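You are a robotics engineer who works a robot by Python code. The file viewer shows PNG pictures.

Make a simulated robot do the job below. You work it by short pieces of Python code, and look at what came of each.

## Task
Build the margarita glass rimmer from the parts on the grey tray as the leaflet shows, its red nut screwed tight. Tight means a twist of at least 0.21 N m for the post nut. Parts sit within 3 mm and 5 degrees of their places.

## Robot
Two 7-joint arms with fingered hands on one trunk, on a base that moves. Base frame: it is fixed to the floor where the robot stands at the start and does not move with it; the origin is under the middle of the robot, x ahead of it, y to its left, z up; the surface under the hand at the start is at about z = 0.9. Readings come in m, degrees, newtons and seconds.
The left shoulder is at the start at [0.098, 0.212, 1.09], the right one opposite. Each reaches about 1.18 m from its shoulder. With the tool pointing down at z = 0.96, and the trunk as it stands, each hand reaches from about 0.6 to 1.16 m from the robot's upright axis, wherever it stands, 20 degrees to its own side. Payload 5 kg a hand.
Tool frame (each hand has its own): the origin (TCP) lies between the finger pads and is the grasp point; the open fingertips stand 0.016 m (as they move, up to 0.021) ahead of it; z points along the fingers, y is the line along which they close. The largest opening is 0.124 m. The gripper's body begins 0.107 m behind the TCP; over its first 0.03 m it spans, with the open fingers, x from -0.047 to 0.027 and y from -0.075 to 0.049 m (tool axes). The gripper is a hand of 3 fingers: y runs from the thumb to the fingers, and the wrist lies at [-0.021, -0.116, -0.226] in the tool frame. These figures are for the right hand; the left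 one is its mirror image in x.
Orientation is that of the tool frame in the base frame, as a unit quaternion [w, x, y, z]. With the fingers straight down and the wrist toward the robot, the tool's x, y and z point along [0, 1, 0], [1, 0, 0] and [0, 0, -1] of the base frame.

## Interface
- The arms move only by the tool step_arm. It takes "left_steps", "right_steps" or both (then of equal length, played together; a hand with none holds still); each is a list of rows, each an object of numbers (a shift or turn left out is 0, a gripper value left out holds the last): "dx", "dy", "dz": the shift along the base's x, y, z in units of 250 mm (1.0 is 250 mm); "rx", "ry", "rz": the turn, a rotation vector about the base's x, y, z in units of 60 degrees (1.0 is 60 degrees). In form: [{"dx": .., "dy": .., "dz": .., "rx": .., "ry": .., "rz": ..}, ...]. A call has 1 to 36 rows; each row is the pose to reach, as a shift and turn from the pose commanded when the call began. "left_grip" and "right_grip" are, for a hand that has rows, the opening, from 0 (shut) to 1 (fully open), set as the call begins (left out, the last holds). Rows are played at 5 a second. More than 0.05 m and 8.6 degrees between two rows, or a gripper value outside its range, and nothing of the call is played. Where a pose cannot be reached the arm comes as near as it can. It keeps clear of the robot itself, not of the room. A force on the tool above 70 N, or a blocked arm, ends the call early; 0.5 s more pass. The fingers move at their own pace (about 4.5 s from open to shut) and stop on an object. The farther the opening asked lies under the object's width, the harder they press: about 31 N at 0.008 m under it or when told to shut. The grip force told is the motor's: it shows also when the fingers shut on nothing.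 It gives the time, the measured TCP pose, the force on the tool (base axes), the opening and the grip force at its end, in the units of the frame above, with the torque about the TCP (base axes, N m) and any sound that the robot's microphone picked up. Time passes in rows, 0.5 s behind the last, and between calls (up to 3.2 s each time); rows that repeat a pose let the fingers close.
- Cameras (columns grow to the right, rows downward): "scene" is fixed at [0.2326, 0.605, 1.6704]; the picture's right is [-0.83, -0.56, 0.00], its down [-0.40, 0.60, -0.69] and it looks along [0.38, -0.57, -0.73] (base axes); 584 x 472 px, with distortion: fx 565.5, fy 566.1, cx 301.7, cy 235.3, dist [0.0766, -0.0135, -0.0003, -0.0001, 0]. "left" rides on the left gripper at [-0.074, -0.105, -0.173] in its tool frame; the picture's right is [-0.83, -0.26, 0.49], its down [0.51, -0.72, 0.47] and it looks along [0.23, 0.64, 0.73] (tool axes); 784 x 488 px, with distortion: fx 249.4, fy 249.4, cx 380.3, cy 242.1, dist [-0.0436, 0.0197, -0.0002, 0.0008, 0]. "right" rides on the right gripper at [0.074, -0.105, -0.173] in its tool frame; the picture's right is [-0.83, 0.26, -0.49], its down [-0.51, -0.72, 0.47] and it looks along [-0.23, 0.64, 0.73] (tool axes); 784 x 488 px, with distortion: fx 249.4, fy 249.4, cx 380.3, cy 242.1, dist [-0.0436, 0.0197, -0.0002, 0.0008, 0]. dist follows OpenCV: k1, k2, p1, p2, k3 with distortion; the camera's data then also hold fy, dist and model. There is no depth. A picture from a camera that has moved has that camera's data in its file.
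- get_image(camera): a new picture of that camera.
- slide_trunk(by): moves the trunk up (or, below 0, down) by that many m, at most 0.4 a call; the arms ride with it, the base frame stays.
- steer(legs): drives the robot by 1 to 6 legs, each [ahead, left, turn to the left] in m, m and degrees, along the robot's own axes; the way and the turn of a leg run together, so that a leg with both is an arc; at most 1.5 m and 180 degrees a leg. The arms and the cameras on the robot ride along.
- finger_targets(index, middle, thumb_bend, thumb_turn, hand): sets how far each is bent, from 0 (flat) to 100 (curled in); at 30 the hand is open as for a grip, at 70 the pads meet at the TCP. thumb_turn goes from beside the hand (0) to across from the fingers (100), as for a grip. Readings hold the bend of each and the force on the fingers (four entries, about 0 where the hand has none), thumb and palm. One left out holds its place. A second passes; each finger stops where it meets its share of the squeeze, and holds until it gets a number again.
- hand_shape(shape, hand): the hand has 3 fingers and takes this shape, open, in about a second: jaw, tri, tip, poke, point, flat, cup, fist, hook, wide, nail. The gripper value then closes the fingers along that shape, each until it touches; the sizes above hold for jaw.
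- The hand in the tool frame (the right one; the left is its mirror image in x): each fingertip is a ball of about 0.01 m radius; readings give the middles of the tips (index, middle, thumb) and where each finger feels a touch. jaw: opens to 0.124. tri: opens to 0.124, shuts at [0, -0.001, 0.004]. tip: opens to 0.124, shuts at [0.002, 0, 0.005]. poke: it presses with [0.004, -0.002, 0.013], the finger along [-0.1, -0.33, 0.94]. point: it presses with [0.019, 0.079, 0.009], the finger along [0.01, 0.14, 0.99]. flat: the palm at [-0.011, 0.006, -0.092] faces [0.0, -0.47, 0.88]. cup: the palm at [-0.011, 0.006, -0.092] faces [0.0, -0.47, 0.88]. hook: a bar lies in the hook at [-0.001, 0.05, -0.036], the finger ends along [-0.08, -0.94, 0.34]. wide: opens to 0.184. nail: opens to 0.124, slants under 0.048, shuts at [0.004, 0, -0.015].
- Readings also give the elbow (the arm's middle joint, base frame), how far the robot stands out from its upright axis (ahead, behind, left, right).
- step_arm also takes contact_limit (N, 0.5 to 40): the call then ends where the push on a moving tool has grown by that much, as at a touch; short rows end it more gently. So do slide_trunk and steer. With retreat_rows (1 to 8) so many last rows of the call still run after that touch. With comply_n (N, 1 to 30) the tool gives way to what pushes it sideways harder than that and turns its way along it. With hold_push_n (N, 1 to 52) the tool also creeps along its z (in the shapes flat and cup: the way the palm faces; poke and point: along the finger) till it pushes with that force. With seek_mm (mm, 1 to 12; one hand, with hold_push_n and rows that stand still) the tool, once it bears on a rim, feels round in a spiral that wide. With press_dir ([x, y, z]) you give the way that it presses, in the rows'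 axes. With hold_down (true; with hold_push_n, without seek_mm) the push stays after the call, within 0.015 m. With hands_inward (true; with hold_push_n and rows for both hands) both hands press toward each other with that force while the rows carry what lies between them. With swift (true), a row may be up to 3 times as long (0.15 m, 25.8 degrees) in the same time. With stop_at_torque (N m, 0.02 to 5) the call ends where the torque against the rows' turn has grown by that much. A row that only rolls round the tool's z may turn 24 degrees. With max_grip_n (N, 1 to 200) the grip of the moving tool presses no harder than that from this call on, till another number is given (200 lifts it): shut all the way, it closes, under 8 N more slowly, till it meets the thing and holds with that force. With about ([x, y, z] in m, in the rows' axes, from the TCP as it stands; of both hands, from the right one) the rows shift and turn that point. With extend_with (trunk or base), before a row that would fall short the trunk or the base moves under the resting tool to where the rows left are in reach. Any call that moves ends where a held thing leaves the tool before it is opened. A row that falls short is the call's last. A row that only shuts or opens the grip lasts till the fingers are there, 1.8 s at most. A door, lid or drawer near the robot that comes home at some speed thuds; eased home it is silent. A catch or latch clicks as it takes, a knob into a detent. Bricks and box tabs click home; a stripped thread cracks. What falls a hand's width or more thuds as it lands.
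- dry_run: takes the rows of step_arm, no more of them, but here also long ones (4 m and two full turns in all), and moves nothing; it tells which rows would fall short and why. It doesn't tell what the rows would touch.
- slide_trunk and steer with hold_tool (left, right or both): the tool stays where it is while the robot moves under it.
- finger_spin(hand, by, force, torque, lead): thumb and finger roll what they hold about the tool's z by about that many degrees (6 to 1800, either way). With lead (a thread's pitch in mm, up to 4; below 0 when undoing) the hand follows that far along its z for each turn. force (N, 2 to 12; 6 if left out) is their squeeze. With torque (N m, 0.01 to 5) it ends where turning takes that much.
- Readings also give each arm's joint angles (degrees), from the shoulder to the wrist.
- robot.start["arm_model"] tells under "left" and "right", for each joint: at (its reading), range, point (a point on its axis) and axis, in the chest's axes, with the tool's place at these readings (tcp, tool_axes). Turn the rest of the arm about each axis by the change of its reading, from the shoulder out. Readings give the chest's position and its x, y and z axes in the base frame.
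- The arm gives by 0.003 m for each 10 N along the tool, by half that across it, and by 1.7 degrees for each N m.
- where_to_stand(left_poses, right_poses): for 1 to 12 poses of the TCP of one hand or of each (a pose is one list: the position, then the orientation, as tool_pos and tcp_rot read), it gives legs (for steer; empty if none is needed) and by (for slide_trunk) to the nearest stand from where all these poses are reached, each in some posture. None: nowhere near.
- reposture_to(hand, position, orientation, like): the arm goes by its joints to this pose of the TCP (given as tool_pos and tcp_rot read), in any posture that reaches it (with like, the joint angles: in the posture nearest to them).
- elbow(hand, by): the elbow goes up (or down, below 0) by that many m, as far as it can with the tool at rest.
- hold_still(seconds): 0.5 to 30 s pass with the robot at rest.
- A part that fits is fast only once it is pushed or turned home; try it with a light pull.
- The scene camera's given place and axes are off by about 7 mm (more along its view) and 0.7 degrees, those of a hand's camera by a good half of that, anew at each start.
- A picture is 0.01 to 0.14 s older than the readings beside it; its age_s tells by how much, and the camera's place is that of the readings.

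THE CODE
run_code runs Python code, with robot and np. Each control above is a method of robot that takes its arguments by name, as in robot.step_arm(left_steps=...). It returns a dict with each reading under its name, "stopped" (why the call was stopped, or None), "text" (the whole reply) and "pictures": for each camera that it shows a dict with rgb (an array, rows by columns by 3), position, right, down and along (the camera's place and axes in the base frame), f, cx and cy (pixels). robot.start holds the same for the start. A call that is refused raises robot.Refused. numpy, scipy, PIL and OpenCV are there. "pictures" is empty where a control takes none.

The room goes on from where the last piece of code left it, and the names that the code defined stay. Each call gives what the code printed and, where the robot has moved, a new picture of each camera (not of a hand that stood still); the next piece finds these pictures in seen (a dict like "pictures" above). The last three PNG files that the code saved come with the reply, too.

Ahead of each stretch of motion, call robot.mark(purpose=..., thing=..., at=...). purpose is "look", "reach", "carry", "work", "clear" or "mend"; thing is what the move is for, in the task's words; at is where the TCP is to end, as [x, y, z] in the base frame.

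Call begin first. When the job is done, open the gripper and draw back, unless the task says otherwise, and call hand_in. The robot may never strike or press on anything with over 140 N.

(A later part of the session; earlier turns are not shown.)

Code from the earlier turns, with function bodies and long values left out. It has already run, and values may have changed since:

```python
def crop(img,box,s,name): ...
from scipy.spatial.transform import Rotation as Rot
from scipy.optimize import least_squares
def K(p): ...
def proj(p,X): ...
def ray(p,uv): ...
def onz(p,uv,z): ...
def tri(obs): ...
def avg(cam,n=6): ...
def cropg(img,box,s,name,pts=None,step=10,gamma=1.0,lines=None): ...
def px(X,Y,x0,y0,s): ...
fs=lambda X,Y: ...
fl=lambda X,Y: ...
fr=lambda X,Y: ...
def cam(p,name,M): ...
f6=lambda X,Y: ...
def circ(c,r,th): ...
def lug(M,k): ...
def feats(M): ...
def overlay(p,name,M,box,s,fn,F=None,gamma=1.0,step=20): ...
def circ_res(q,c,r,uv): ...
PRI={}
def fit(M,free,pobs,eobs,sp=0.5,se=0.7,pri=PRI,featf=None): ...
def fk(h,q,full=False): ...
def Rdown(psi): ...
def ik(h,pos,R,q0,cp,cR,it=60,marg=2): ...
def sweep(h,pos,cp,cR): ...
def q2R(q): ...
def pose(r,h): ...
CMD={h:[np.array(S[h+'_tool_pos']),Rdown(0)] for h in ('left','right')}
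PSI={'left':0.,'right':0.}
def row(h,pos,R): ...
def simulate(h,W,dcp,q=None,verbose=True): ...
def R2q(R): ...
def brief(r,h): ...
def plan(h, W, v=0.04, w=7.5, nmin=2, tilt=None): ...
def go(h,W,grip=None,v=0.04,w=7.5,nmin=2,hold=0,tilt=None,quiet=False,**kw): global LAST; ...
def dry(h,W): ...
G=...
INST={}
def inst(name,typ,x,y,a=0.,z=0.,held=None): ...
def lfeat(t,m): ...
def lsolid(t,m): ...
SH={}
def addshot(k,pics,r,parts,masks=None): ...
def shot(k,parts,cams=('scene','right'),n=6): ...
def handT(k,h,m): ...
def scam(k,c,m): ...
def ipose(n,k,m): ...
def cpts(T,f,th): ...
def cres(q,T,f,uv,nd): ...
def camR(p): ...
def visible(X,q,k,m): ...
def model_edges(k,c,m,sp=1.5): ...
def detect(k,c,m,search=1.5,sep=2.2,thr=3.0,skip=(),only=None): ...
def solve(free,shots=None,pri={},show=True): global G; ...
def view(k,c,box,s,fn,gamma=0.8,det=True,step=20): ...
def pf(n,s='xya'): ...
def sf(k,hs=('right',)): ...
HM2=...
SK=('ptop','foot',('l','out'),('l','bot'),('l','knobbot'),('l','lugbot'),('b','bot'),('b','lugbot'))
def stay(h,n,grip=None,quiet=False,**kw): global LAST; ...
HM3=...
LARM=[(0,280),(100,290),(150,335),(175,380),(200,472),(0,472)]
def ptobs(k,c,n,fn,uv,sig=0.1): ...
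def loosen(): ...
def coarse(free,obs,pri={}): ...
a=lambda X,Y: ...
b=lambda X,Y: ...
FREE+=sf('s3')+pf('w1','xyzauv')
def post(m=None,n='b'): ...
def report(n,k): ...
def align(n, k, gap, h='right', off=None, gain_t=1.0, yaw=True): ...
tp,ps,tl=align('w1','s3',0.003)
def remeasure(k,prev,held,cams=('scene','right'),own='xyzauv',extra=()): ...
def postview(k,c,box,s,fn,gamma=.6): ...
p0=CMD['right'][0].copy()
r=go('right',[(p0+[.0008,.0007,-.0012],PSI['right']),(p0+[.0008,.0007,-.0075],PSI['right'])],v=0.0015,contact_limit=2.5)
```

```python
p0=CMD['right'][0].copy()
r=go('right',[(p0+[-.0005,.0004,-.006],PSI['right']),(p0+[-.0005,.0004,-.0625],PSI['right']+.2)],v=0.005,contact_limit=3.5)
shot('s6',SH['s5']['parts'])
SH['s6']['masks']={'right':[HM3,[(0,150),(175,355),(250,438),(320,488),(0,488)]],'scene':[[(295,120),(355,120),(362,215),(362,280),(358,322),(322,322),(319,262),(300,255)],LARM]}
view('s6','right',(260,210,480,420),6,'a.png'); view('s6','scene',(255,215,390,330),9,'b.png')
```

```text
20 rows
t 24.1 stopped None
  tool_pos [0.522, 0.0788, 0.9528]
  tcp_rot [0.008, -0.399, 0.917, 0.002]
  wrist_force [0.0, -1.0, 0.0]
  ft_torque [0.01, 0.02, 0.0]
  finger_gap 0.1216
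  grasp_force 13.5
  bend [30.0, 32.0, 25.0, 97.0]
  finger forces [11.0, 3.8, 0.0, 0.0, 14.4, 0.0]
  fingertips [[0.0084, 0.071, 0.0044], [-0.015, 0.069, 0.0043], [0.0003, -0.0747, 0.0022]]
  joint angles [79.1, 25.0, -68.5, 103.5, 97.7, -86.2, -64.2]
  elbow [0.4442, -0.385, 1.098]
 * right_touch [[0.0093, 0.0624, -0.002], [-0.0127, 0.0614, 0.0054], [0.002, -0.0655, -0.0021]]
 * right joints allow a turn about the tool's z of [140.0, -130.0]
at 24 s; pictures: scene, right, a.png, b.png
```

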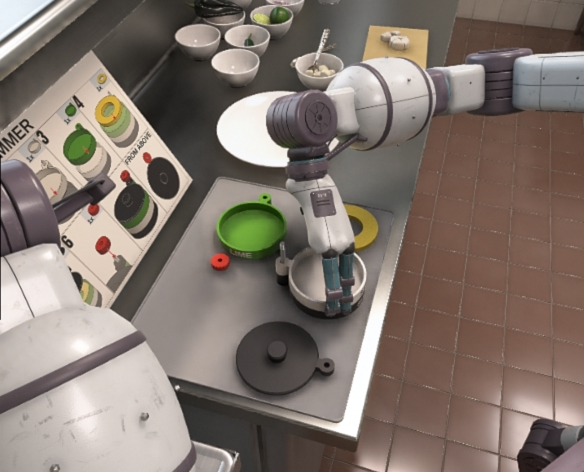

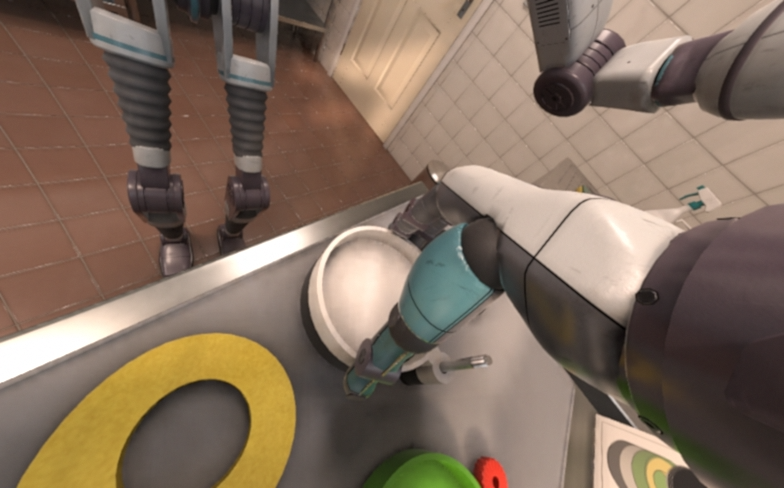

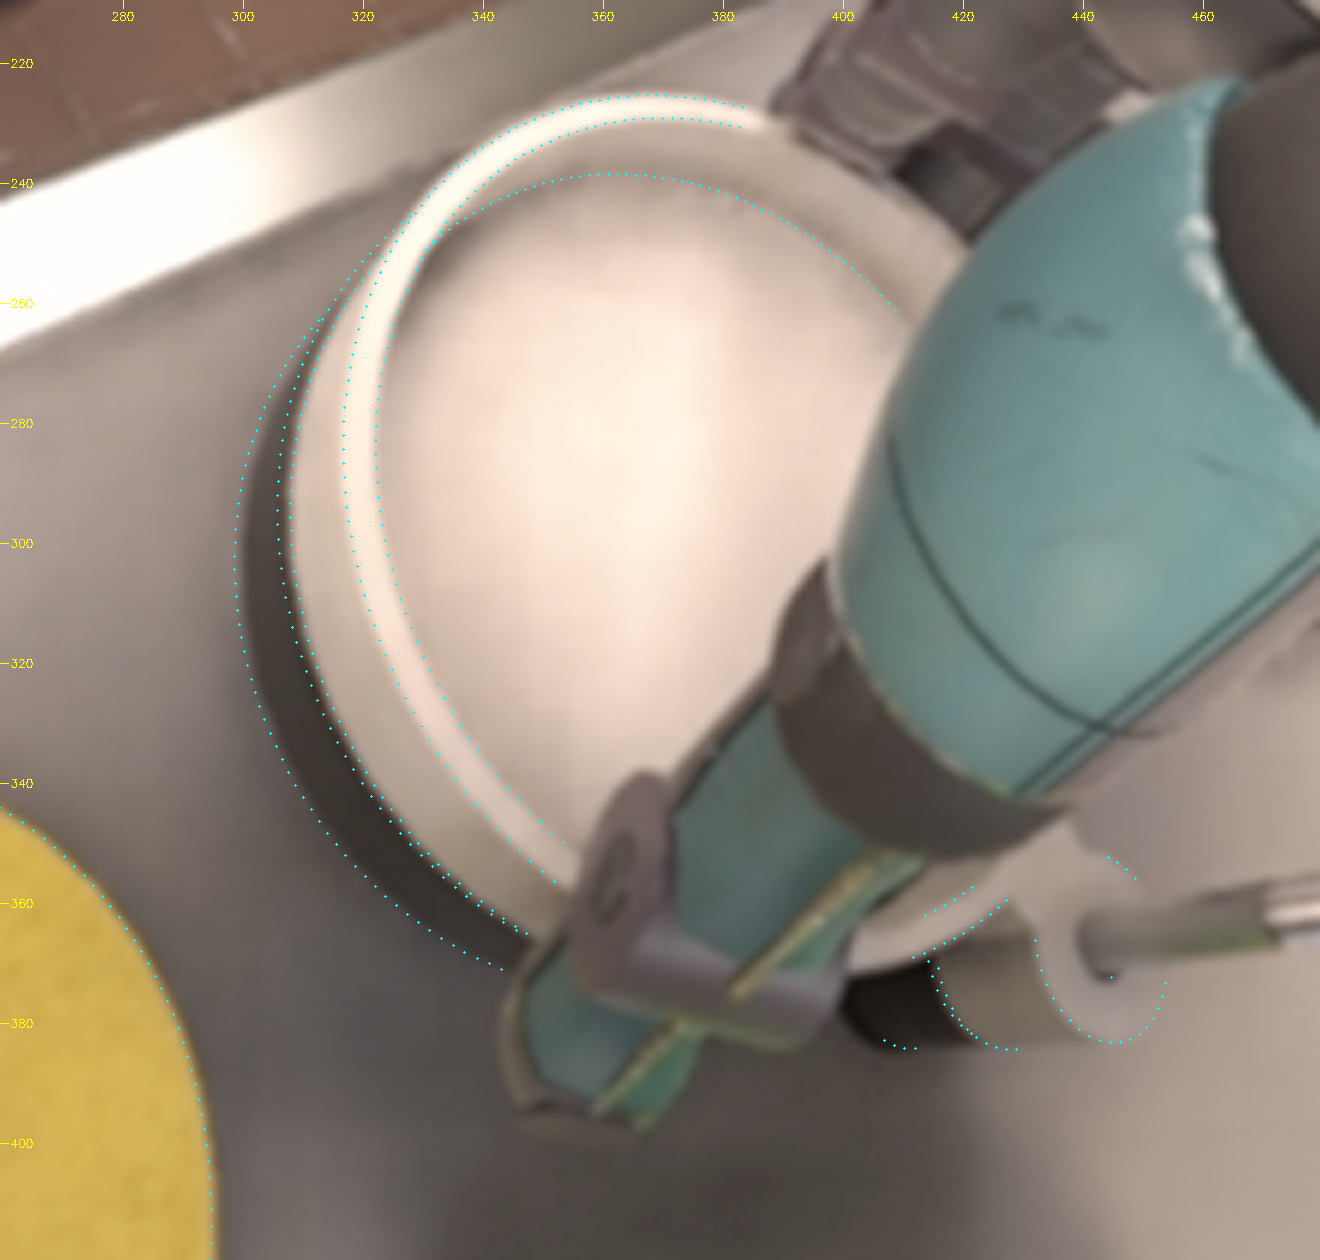

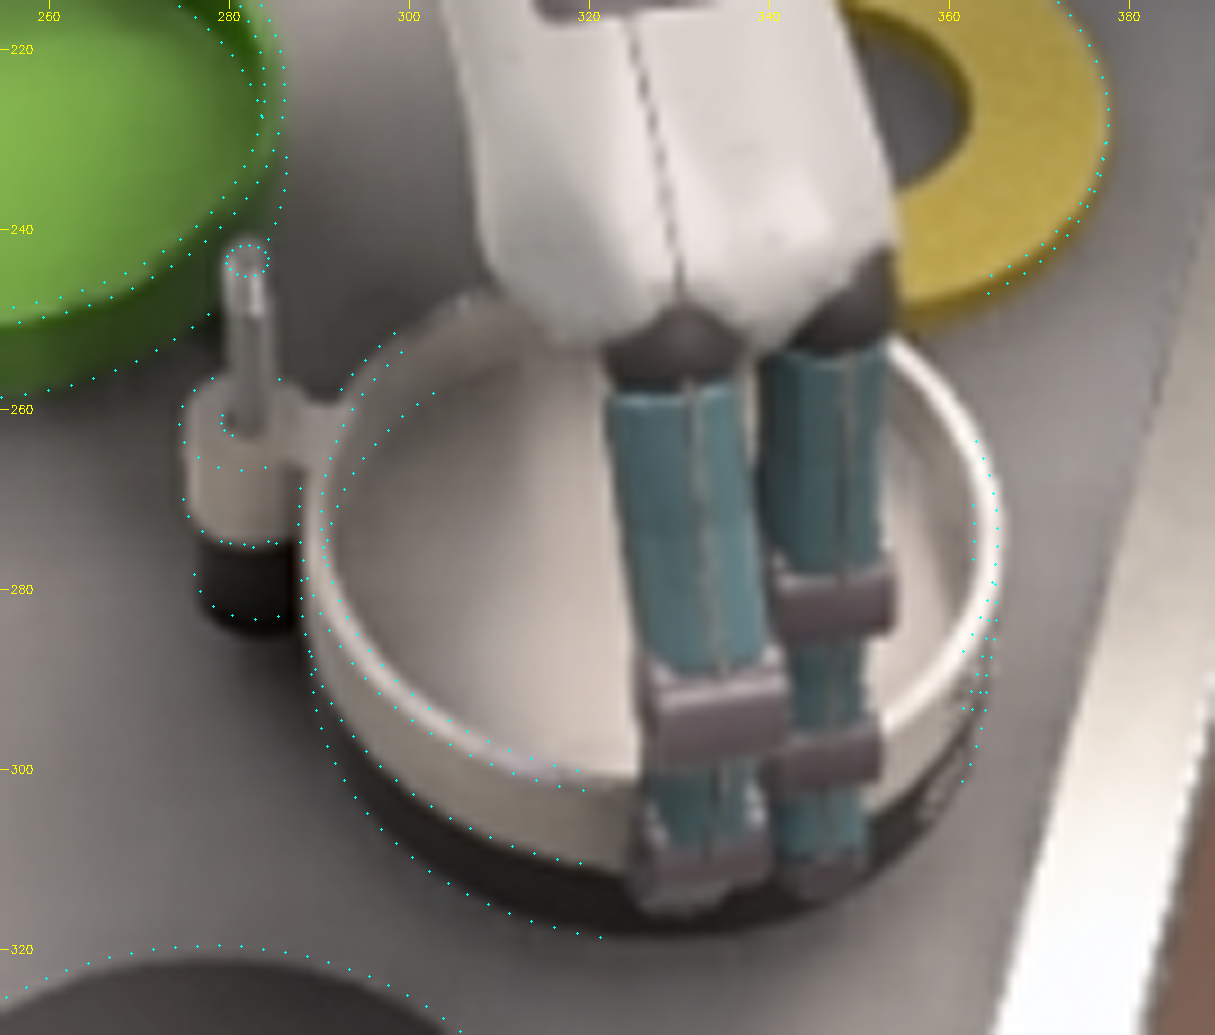

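```python
inst('b6','base',G['b.x'],G['b.y'],G['b.a']); INST['b6']['lev']=0; INST['w1']['lev']=0
SH['s6']['parts']=['g','b6','l','y','n','w1']
SK2=SK+(('b6','out'),('b6','inn'),('b6','lug'),('b6','floor'),('b6','lugbot'))
for se in (1.8,1.2):
    for c in ('scene','right'): detect('s6',c,G,search=se,sep=max(2.0,se*1.3),skip=[s for s in SK2 if s!='ptop'],thr=2)
    solve(sf('s6')+pf('b6'),shots=['s6'],pri={'b6.a':(G['b.a'],0.02)},show=se<1.5)
report('w1','s6'); print(ipose('w1','s6',G)[0],ipose('b6','s6',G)[0],post(n='b6')-post())
view('s6','right',(260,210,510,420),6,'a.png',gamma=.6); view('s6','scene',(255,215,390,330),9,'b.png',gamma=.6); view('s0','scene',(255,215,390,330),9,'c.png',gamma=.6)
```

```text
median px {'s6/scene': (0.1, 535), 's6/right': (0.15, 958)}
b6.x 523.6±0.2, b6.y 79.6±0.1, b6.a 17.47±0.34°
hole bottom-post top mm [  0.5528   0.4718 -66.0598] hole top [  0.6184   0.5952 -44.3837] tilt deg [0.1736 0.3262] yaw diff -0.26790250557887785
[0.5239 0.0801 0.9342] [0.5236 0.0796 0.9119] [-0.0002  0.0012  0.    ]
at 24 s; pictures: a.png, b.png, c.png
```

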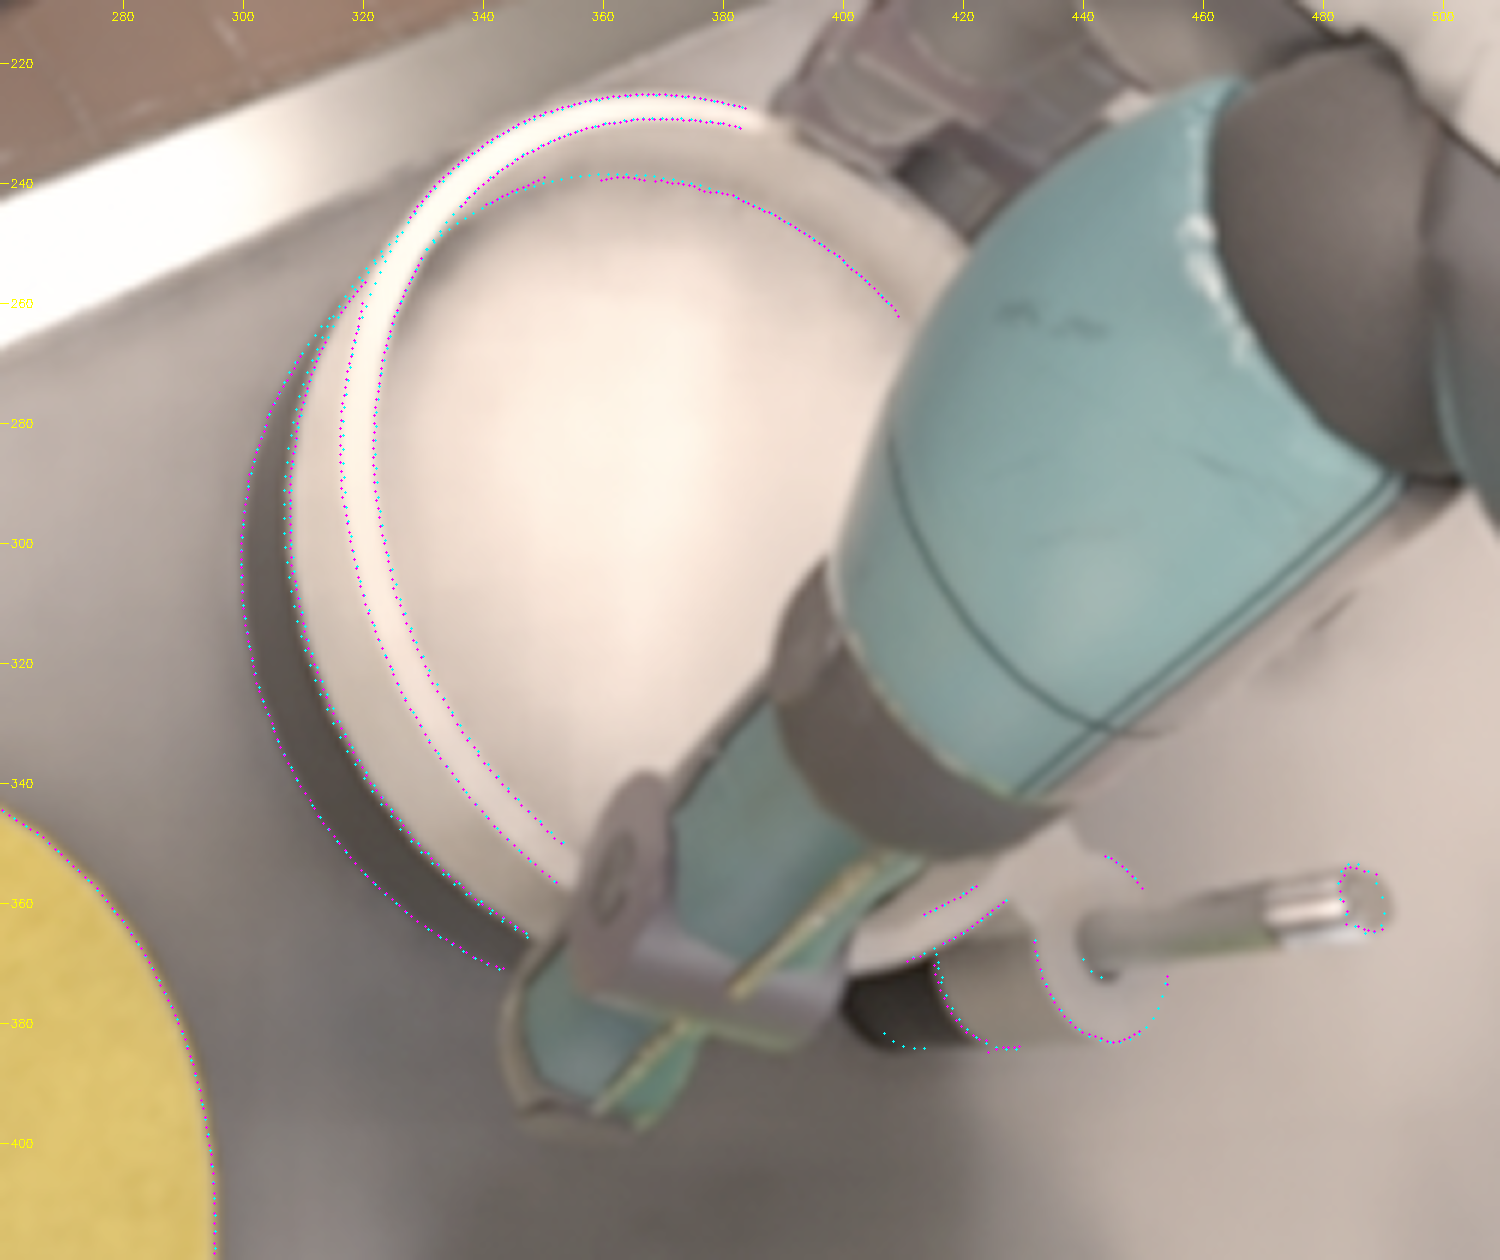

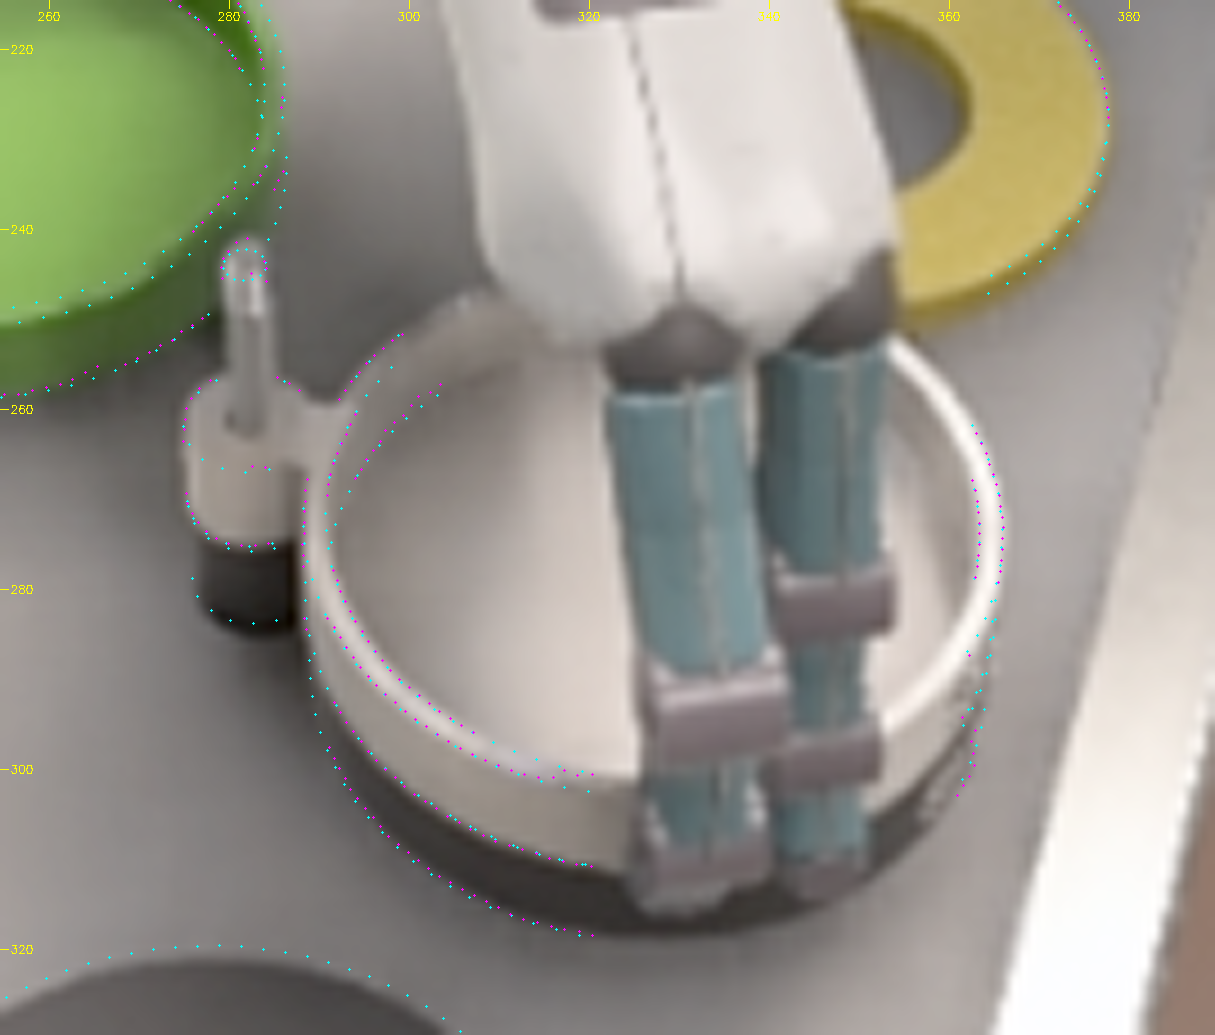

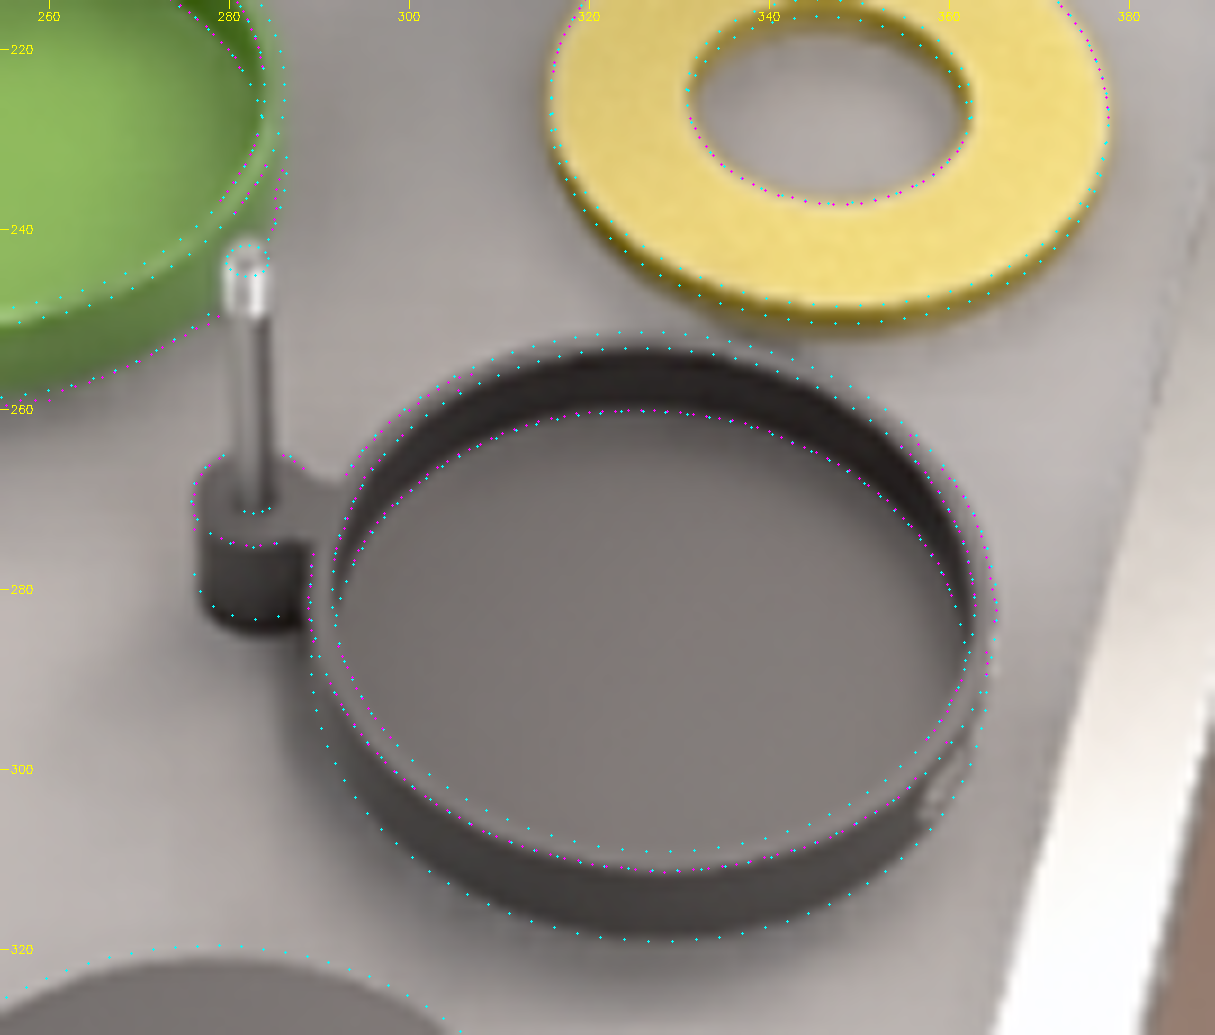

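```python
G['pH']=0.0895; G['pr']=0.004
p0=CMD['right'][0].copy(); ps0=PSI['right']
robot.mark(purpose='clear',thing='white SALT tray',at=[p0[0],p0[1],p0[2]])
r=stay('right',2,grip=0.82,quiet=True); print(r['right_finger_gap'],r['right_finger forces'],r['stopped'])
psi=np.degrees(G['g.a'])+120
tg=np.array([G['g.x'],G['g.y'],0.9275])+0.002*Rdown(psi)[:,0]+0.001*Rdown(psi)[:,1]
if r['right_finger_gap']>0.14:
    robot.mark(purpose='reach',thing='green LIME tray',at=tg.tolist())
    r=go('right',[(p0+[0,0,0.035],ps0),(p0+[0.015,-0.003,0.085],ps0-12),(tg+[-0.04,0.008,0.10],psi+18),(tg+[0,0,0.04],psi),(tg,psi)],tilt=[0,0,0],v=0.03,w=7.5)
    inst('w2','tray',0.5239,0.0801,G['b.a']); INST['w2']['lev']=1
    shot('s7',['g','b','l','y','n','w2'])
```

```text
0.1514 [0.0, 0.0, 0.1, 0.0, 0.0, 0.0] None
23 rows
t 30.9 stopped None
  tool_pos [0.7082, 0.0486, 0.9285]
  tcp_rot [-0.002, 0.362, 0.932, 0.001]
  wrist_force [-0.5, 0.0, -0.9]
  ft_torque [-0.03, 0.02, 0.01]
  finger_gap 0.1512
  grasp_force 0.1
  bend [25.0, 24.0, 0.0, 100.0]
  finger forces [0.0, 0.1, 0.0, 0.1, 0.0, 0.1]
  fingertips [[0.0094, 0.0852, -0.0046], [-0.0152, 0.0852, -0.0035], [-0.0003, -0.0861, -0.0053]]
  joint angles [76.6, 30.5, -66.0, 101.9, 53.3, -64.8, 16.6]
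  elbow [0.4181, -0.4256, 1.0895]
 * right joints allow a turn about the tool's z of [150.0, -180.0]
at 31 s; pictures: scene, right
```

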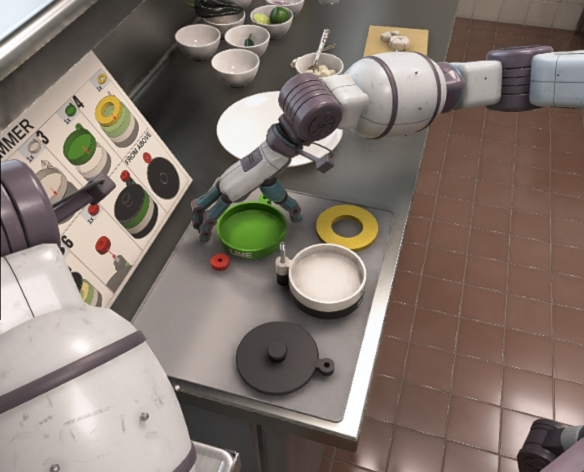

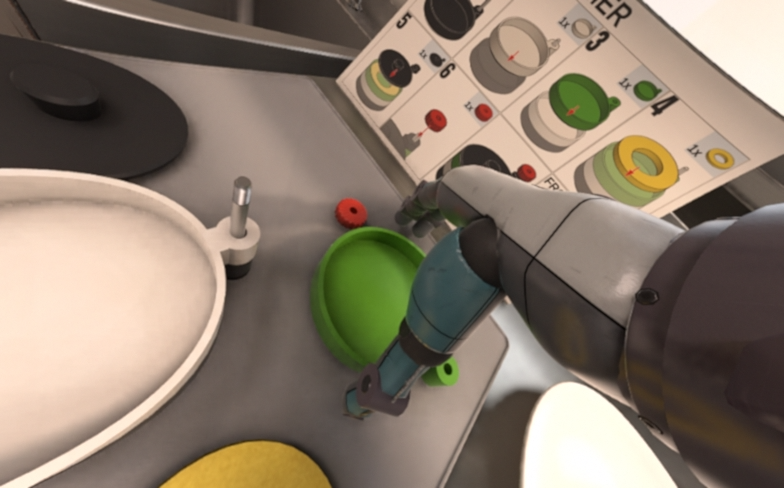

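```python
SH['s7']['masks']={'right':[HM2],'scene':[[(185,200),(260,130),(340,130),(340,175),(300,190),(308,222),(290,226),(262,203),(228,208),(212,245),(190,245)],LARM]}
SK=('foot',('l','bot'),('l','knobbot'),('l','lugbot'),('b','bot'),('b','lugbot'),('y','bot'),('y','inbot'),('l','out'))
SKS=SK+(('b','out'),('b','lug'),('b','inn'))
FREE+=sf('s4')+sf('s5')+sf('s7')+pf('w2','xyza')+['pH']
for se in (2.2,1.2):
    for c in ('scene','right'): detect('s7',c,G,search=se,sep=max(2.0,se*1.3),skip=SKS,thr=2)
    solve(sf('s7')+pf('w2','xyza'),shots=['s7'],show=False)
C=solve(FREE,shots=['s0','s1','s2','s3','s4','s5','s7'])
print({k:np.round([G[f]*1e3 for f in sf(k)],1) for k in SH})
view('s7','right',(0,20,380,300),4,'a.png',gamma=.55); view('s7','scene',(225,195,390,400),6,'b.png',gamma=.6)
cropg(SH['s7']['pics']['right']['rgb'],(215,165,380,285),9,'c.png',gamma=.7)
```

```text
median px {'s0/scene': (0.08, 1008), 's0/left': (0.08, 695), 's0/right': (0.1, 699), 's1/scene': (0.07, 643), 's1/right': (0.12, 853), 's2/right': (0.1, 848), 's3/scene': (0.1, 681), 's3/right': (0.13, 980), 's4/scene': (0.09, 682), 's4/right': (0.12, 1008), 's5/scene': (0.09, 683), 's5/right': (0.13, 1012), 's7/scene': (0.08, 645), 's7/right': (0.12, 1377)}
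scene0 -1.6±1.3, scene1 -6.6±1.4, scene2 0.7±1.8, scene3 -1.9±0.7, scene4 10.7±1.3, scene5 5.4±1.3, left0 3.8±1.3, left1 -1.0±1.3, left2 3.1±1.5, left3 -1.2±2.7, left4 5.6±2.6, left5 0.4±2.5, right0 -1.9±0.9, right1 2.4±0.8, right2 -6.4±1.3, right3 2.7±1.2, right4 -0.2±1.2, right5 -2.7±1.4, z0 913.5±1.8, H 21.7±0.1, R 63.6±0.1, Ri 59.6±0.1, L 77.4±0.1, rl 12.0±0.0, rh 4.2±0.0, fl 2.9±0.1, yR 57.5±0.1, yr 29.6±0.1, yH 5.5±0.3, nH 9.5±0.1, nR 15.7±0.0, nr 3.7±0.1, lL 9.6±1.6, kR 14.1±0.1, kH 20.8±0.3, w.x 673.2±0.5, w.y 280.8±0.5, w.a -80.90±0.11°, g.x 706.5±0.3, g.y 45.4±0.3, g.a -72.45±0.12°, b.x 523.9±0.3, b.y 79.3±0.3, b.a 16.88±0.14°, l.x 518.9±0.5, l.y 233.6±0.5, l.a -161.87±0.73°, y.x 567.3±0.3, y.y -63.1±0.3, n.x 709.2±0.4, n.y 135.6±0.4, w1.x 523.0±0.3, w1.y 80.7±0.3, w1.z 102.7±0.2, w1.a 16.63±0.12°, w1.u -0.80±0.12°, w1.v 0.92±0.08°, w2.x 524.7±0.3, w2.y 79.9±0.3, w2.z 0.4±0.2, w2.a 16.40±0.12°, pH 89.0±0.4
{'s0': array([ 0.2,  0.8, -0.1,  1.1, -0.8, -1.9]), 's1': array([ 0.6, -0.1,  0.8, -0.1,  0.4,  1.7]), 's2': array([-0.9, -0.6, -0.2,  0.7, -0.2,  1.5]), 's3': array([ 0.3,  0.6,  0.8, -0.9, -0.5, -0.7]), 's4': array([ 0.7,  0.1,  0.8,  1.5, -2.2,  0.6]), 's5': array([-0.7, -0.2, -0.2, -0.8,  1.4,  0.2]), 's6': array([-0.8, -0.3, -0.2,  1.1,  1.1,  1.4]), 's7': array([-0. , -0. , -0.8,  0.5, -0.3, -0.5])}
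at 31 s; pictures: a.png, b.png, c.png
```

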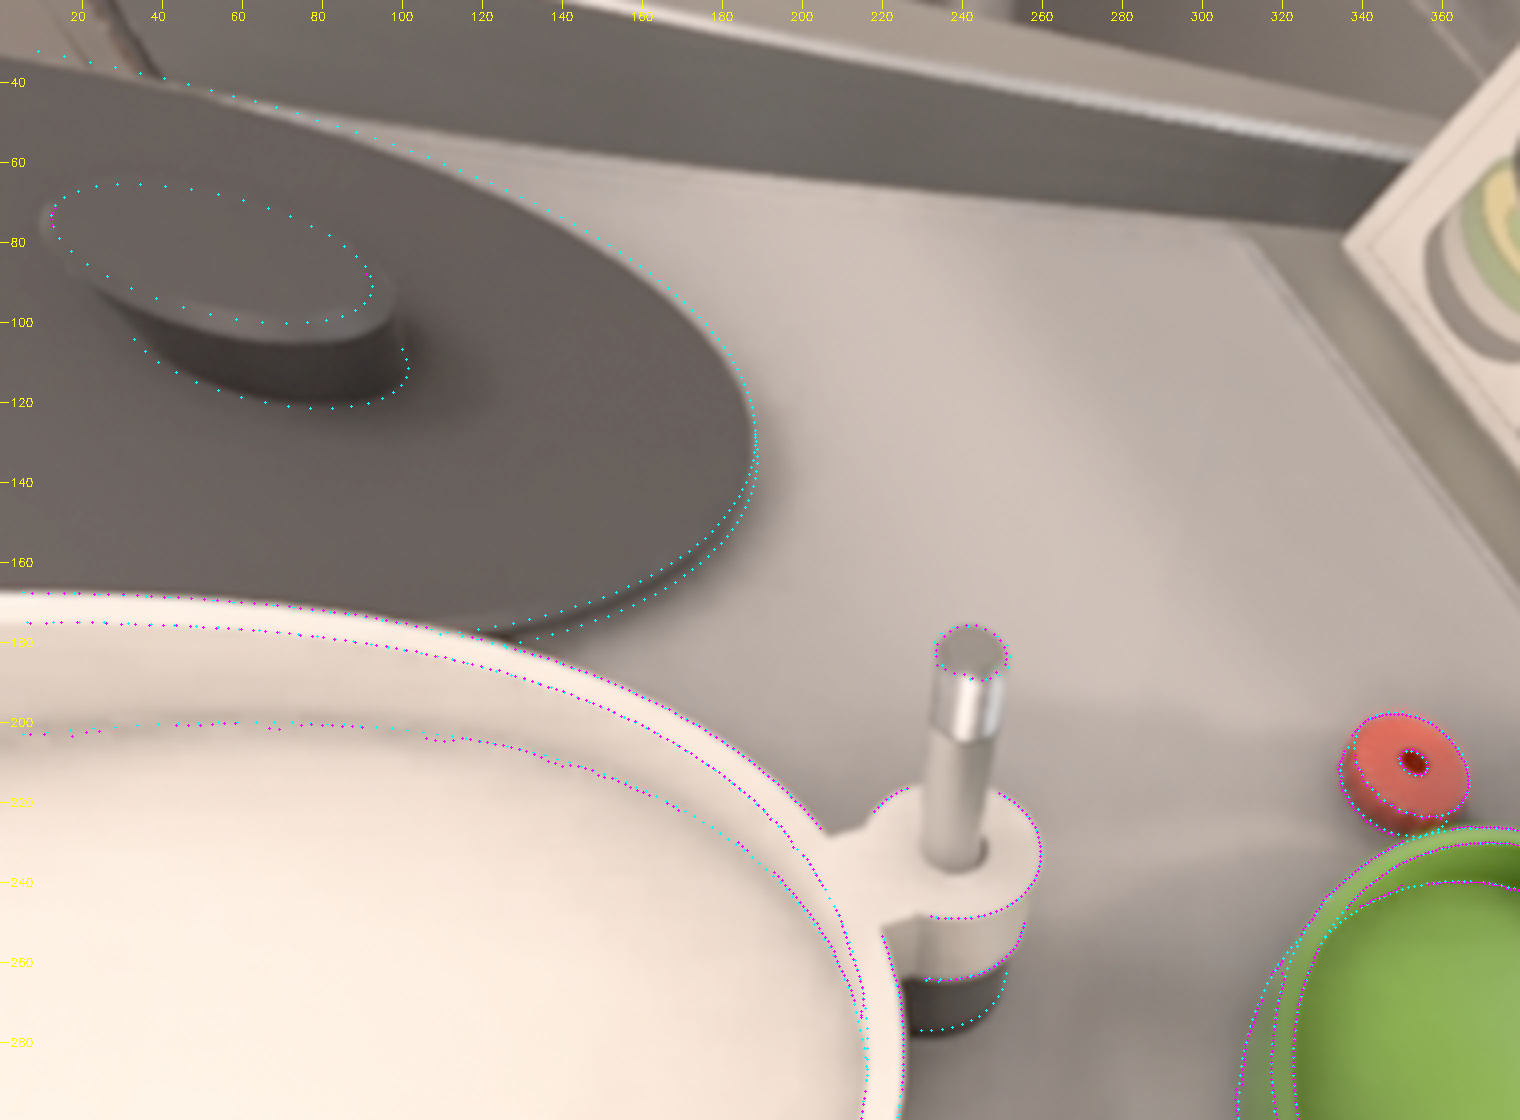

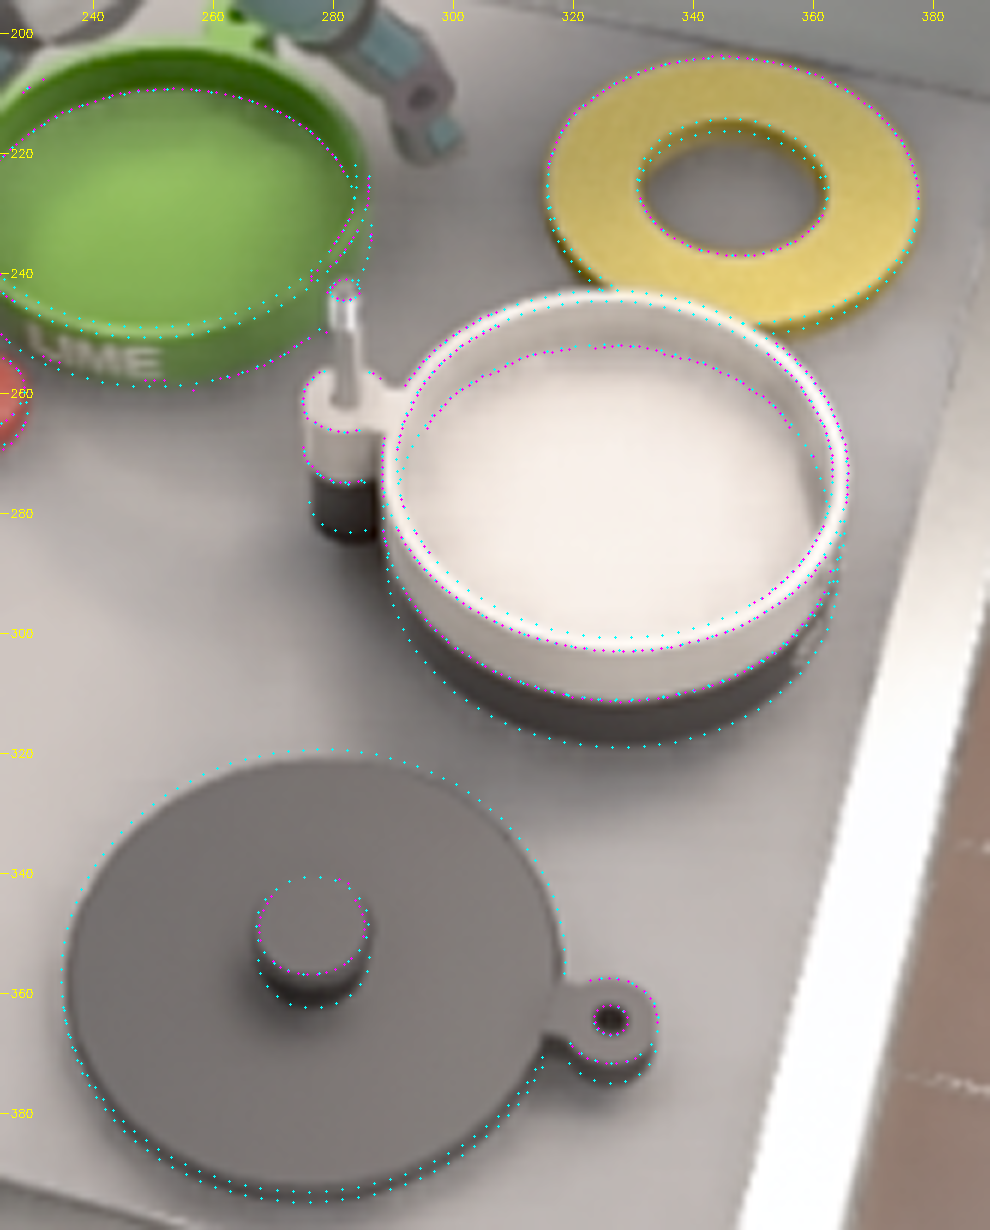

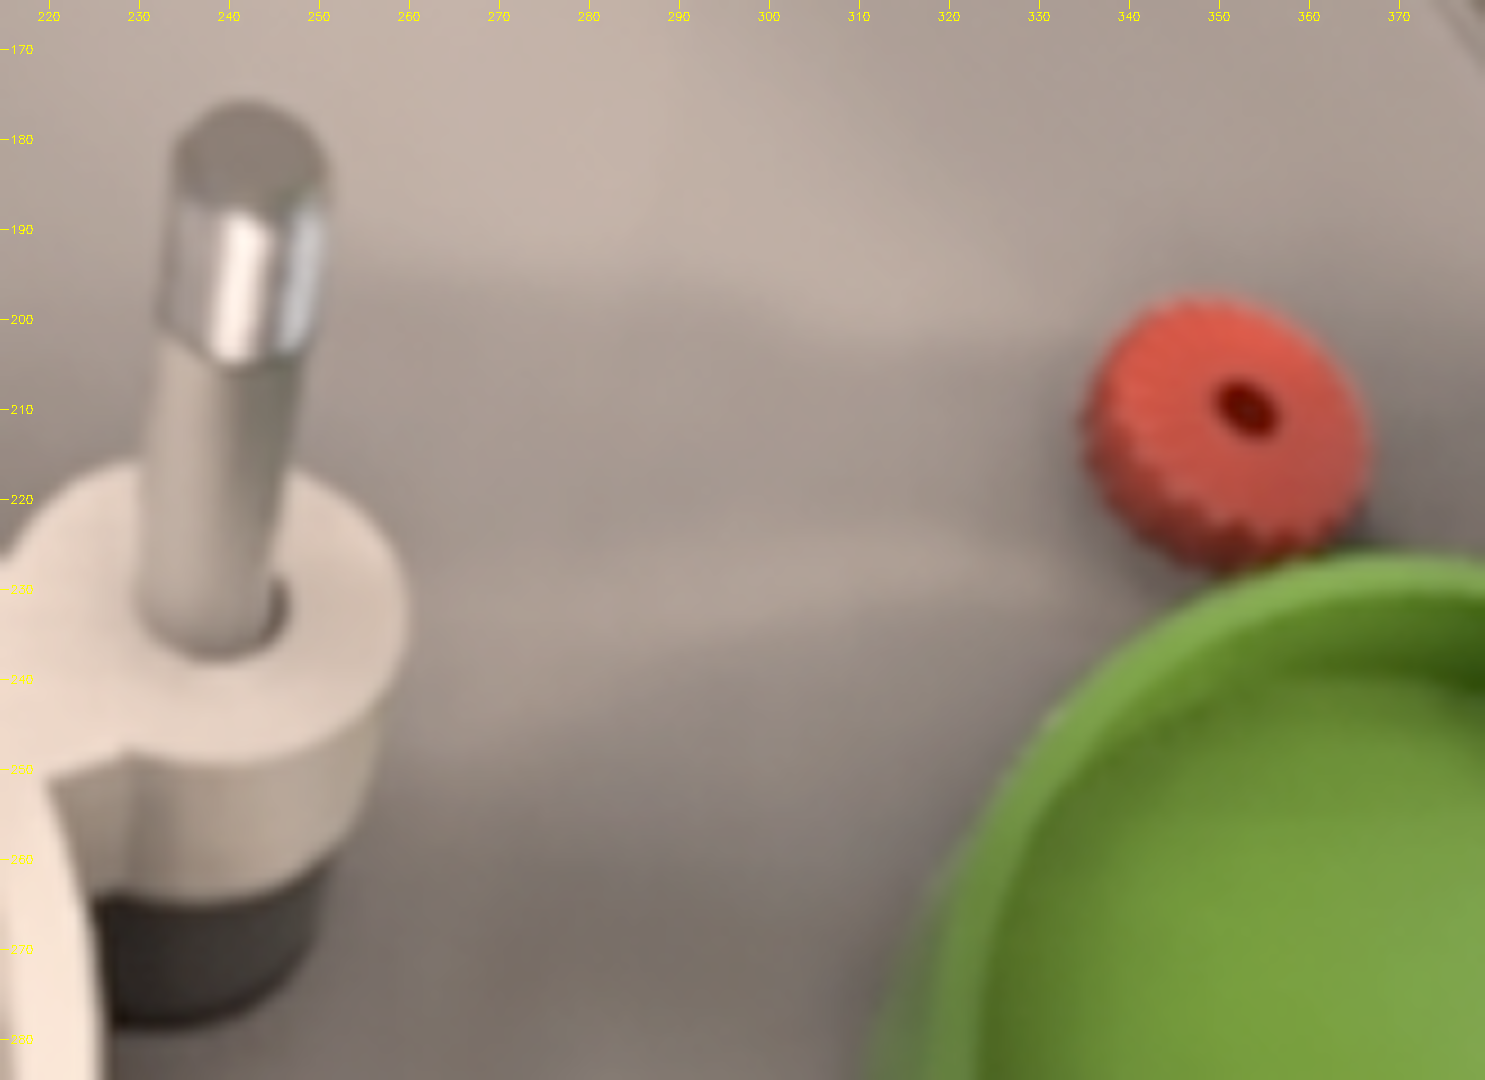

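```python
PRI['R']=(0.064,0.00002)
C=solve(FREE,shots=['s0','s1','s2','s3','s4','s5','s7'])
r=stay('right',4,grip=0.62,max_grip_n=14)
if r['right_grasp_force']>10 and min(r['right_finger forces'][0],r['right_finger forces'][1])>1:
    psi1=np.degrees(G['b.a'])+120
    tb=np.array([0.5212,0.0790,1.030])
    robot.mark(purpose='carry',thing='green LIME tray',at=[tb[0],tb[1],0.973])
    p0=CMD['right'][0]
    r=go('right',[(p0+[0,0,0.04],psi),(p0+[-0.025,0.003,0.103],psi+18),(np.r_[0.56,0.072,1.038],psi1-15),(tb,psi1)],v=0.03,w=7,tilt=np.radians([.4,-.4,0]))
    inst('g1','tray',G['b.x'],G['b.y'],G['b.a'],z=0.100,held=('right','s8'))
    shot('s8',['b','l','y','n','w2','g1'])
    SH['s8']['masks']={'right':[HM3,[(0,195),(175,355),(250,438),(320,488),(0,488)]],'scene':[[(300,170),(355,170),(362,215),(362,260),(358,290),(324,290),(321,226),(305,220)],LARM]}
    view('s8','right',(160,210,480,488),4.5,'a.png'); view('s8','scene',(255,195,390,330),9,'b.png')
```

```text
median px {'s0/scene': (0.08, 1008), 's0/left': (0.08, 695), 's0/right': (0.1, 699), 's1/scene': (0.07, 643), 's1/right': (0.12, 853), 's2/right': (0.1, 848), 's3/scene': (0.1, 681), 's3/right': (0.13, 980), 's4/scene': (0.09, 682), 's4/right': (0.12, 1008), 's5/scene': (0.09, 683), 's5/right': (0.13, 1012), 's7/scene': (0.08, 645), 's7/right': (0.13, 1377)}
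scene0 -1.6±1.3, scene1 -5.1±1.3, scene2 -3.2±1.3, scene3 -1.8±0.7, scene4 10.6±1.3, scene5 5.5±1.3, left0 2.3±1.2, left1 -0.2±1.3, left2 3.2±1.5, left3 -1.3±2.7, left4 5.0±2.6, left5 0.7±2.5, right0 -2.6±0.9, right1 2.4±0.8, right2 -6.0±1.3, right3 2.7±1.2, right4 -0.1±1.2, right5 -2.7±1.4, z0 911.5±1.7, H 21.8±0.1, R 64.0±0.0, Ri 59.9±0.0, L 77.8±0.1, rl 12.0±0.0, rh 4.3±0.0, fl 2.9±0.1, yR 57.8±0.1, yr 29.8±0.1, yH 5.5±0.3, nH 9.5±0.1, nR 15.8±0.0, nr 3.8±0.1, lL 9.9±1.6, kR 14.1±0.1, kH 20.9±0.3, w.x 673.5±0.5, w.y 282.3±0.3, w.a -80.91±0.11°, g.x 706.9±0.2, g.y 45.7±0.3, g.a -72.45±0.12°, b.x 523.5±0.3, b.y 79.7±0.3, b.a 16.88±0.14°, l.x 518.4±0.5, l.y 234.8±0.3, l.a -162.03±0.72°, y.x 567.0±0.3, y.y -63.4±0.2, n.x 709.7±0.3, n.y 136.3±0.3, w1.x 522.5±0.3, w1.y 81.1±0.3, w1.z 103.2±0.2, w1.a 16.62±0.12°, w1.u -0.79±0.12°, w1.v 0.91±0.08°, w2.x 524.2±0.3, w2.y 80.4±0.3, w2.z 0.4±0.2, w2.a 16.38±0.12°, pH 89.5±0.4
t 32.8 stopped None
  tool_pos [0.7071, 0.0471, 0.9282]
  tcp_rot [-0.002, 0.362, 0.932, 0.0]
  wrist_force [-0.4, -0.6, 2.2]
  ft_torque [-0.11, 0.13, -0.05]
  finger_gap 0.1303
  grasp_force 14.2
  bend [31.0, 30.0, 36.0, 97.0]
  finger forces [8.0, 1.8, 0.1, 0.0, 9.8, 0.0]
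  fingertips [[0.009, 0.0727, 0.0031], [-0.0149, 0.0717, 0.0036], [-0.0002, -0.0703, 0.0016]]
  joint angles [76.7, 30.5, -66.0, 101.9, 53.4, -65.0, 16.6]
  elbow [0.4145, -0.4255, 1.0896]
 * left_mean force [0.14, -0.22, 0.03]
 * right_mean force [-0.03, -0.18, 0.61]
 * right_touch [[0.0079, 0.0644, -0.0039], [-0.0145, 0.0626, 0.0031], [0.0006, -0.0621, -0.0033]]
 * right joints allow a turn about the tool's z of [150.0, -180.0]
22 rows
t 34.1 stopped stopped in row 5 (right hand): the held thing left the tool; the commanded pose is now the measured one
  tool_pos [0.7063, 0.048, 0.9734]
  tcp_rot [0.0, 0.358, 0.934, 0.001]
  wrist_force [0.1, -0.1, -0.5]
  ft_torque [-0.04, 0.01, -0.01]
  finger_gap 0.1154
  grasp_force 0.0
  bend [33.0, 33.0, 32.0, 98.0]
  finger forces [0.1, 0.0, 0.0, 0.0, 0.1, 0.0]
  fingertips [[0.0084, 0.0659, 0.0049], [-0.0153, 0.067, 0.0048], [0.0006, -0.0662, 0.0034]]
  joint angles [79.5, 30.9, -65.0, 103.7, 56.0, -67.6, 17.1]
  elbow [0.4261, -0.4304, 1.1111]
 * right joints allow a turn about the tool's z of [150.0, -180.0]
 * stopped in row 5 (right hand) the held thing left the tool; the commanded pose is now the measured one
at 34 s; pictures: scene, right, a.png, b.png
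```

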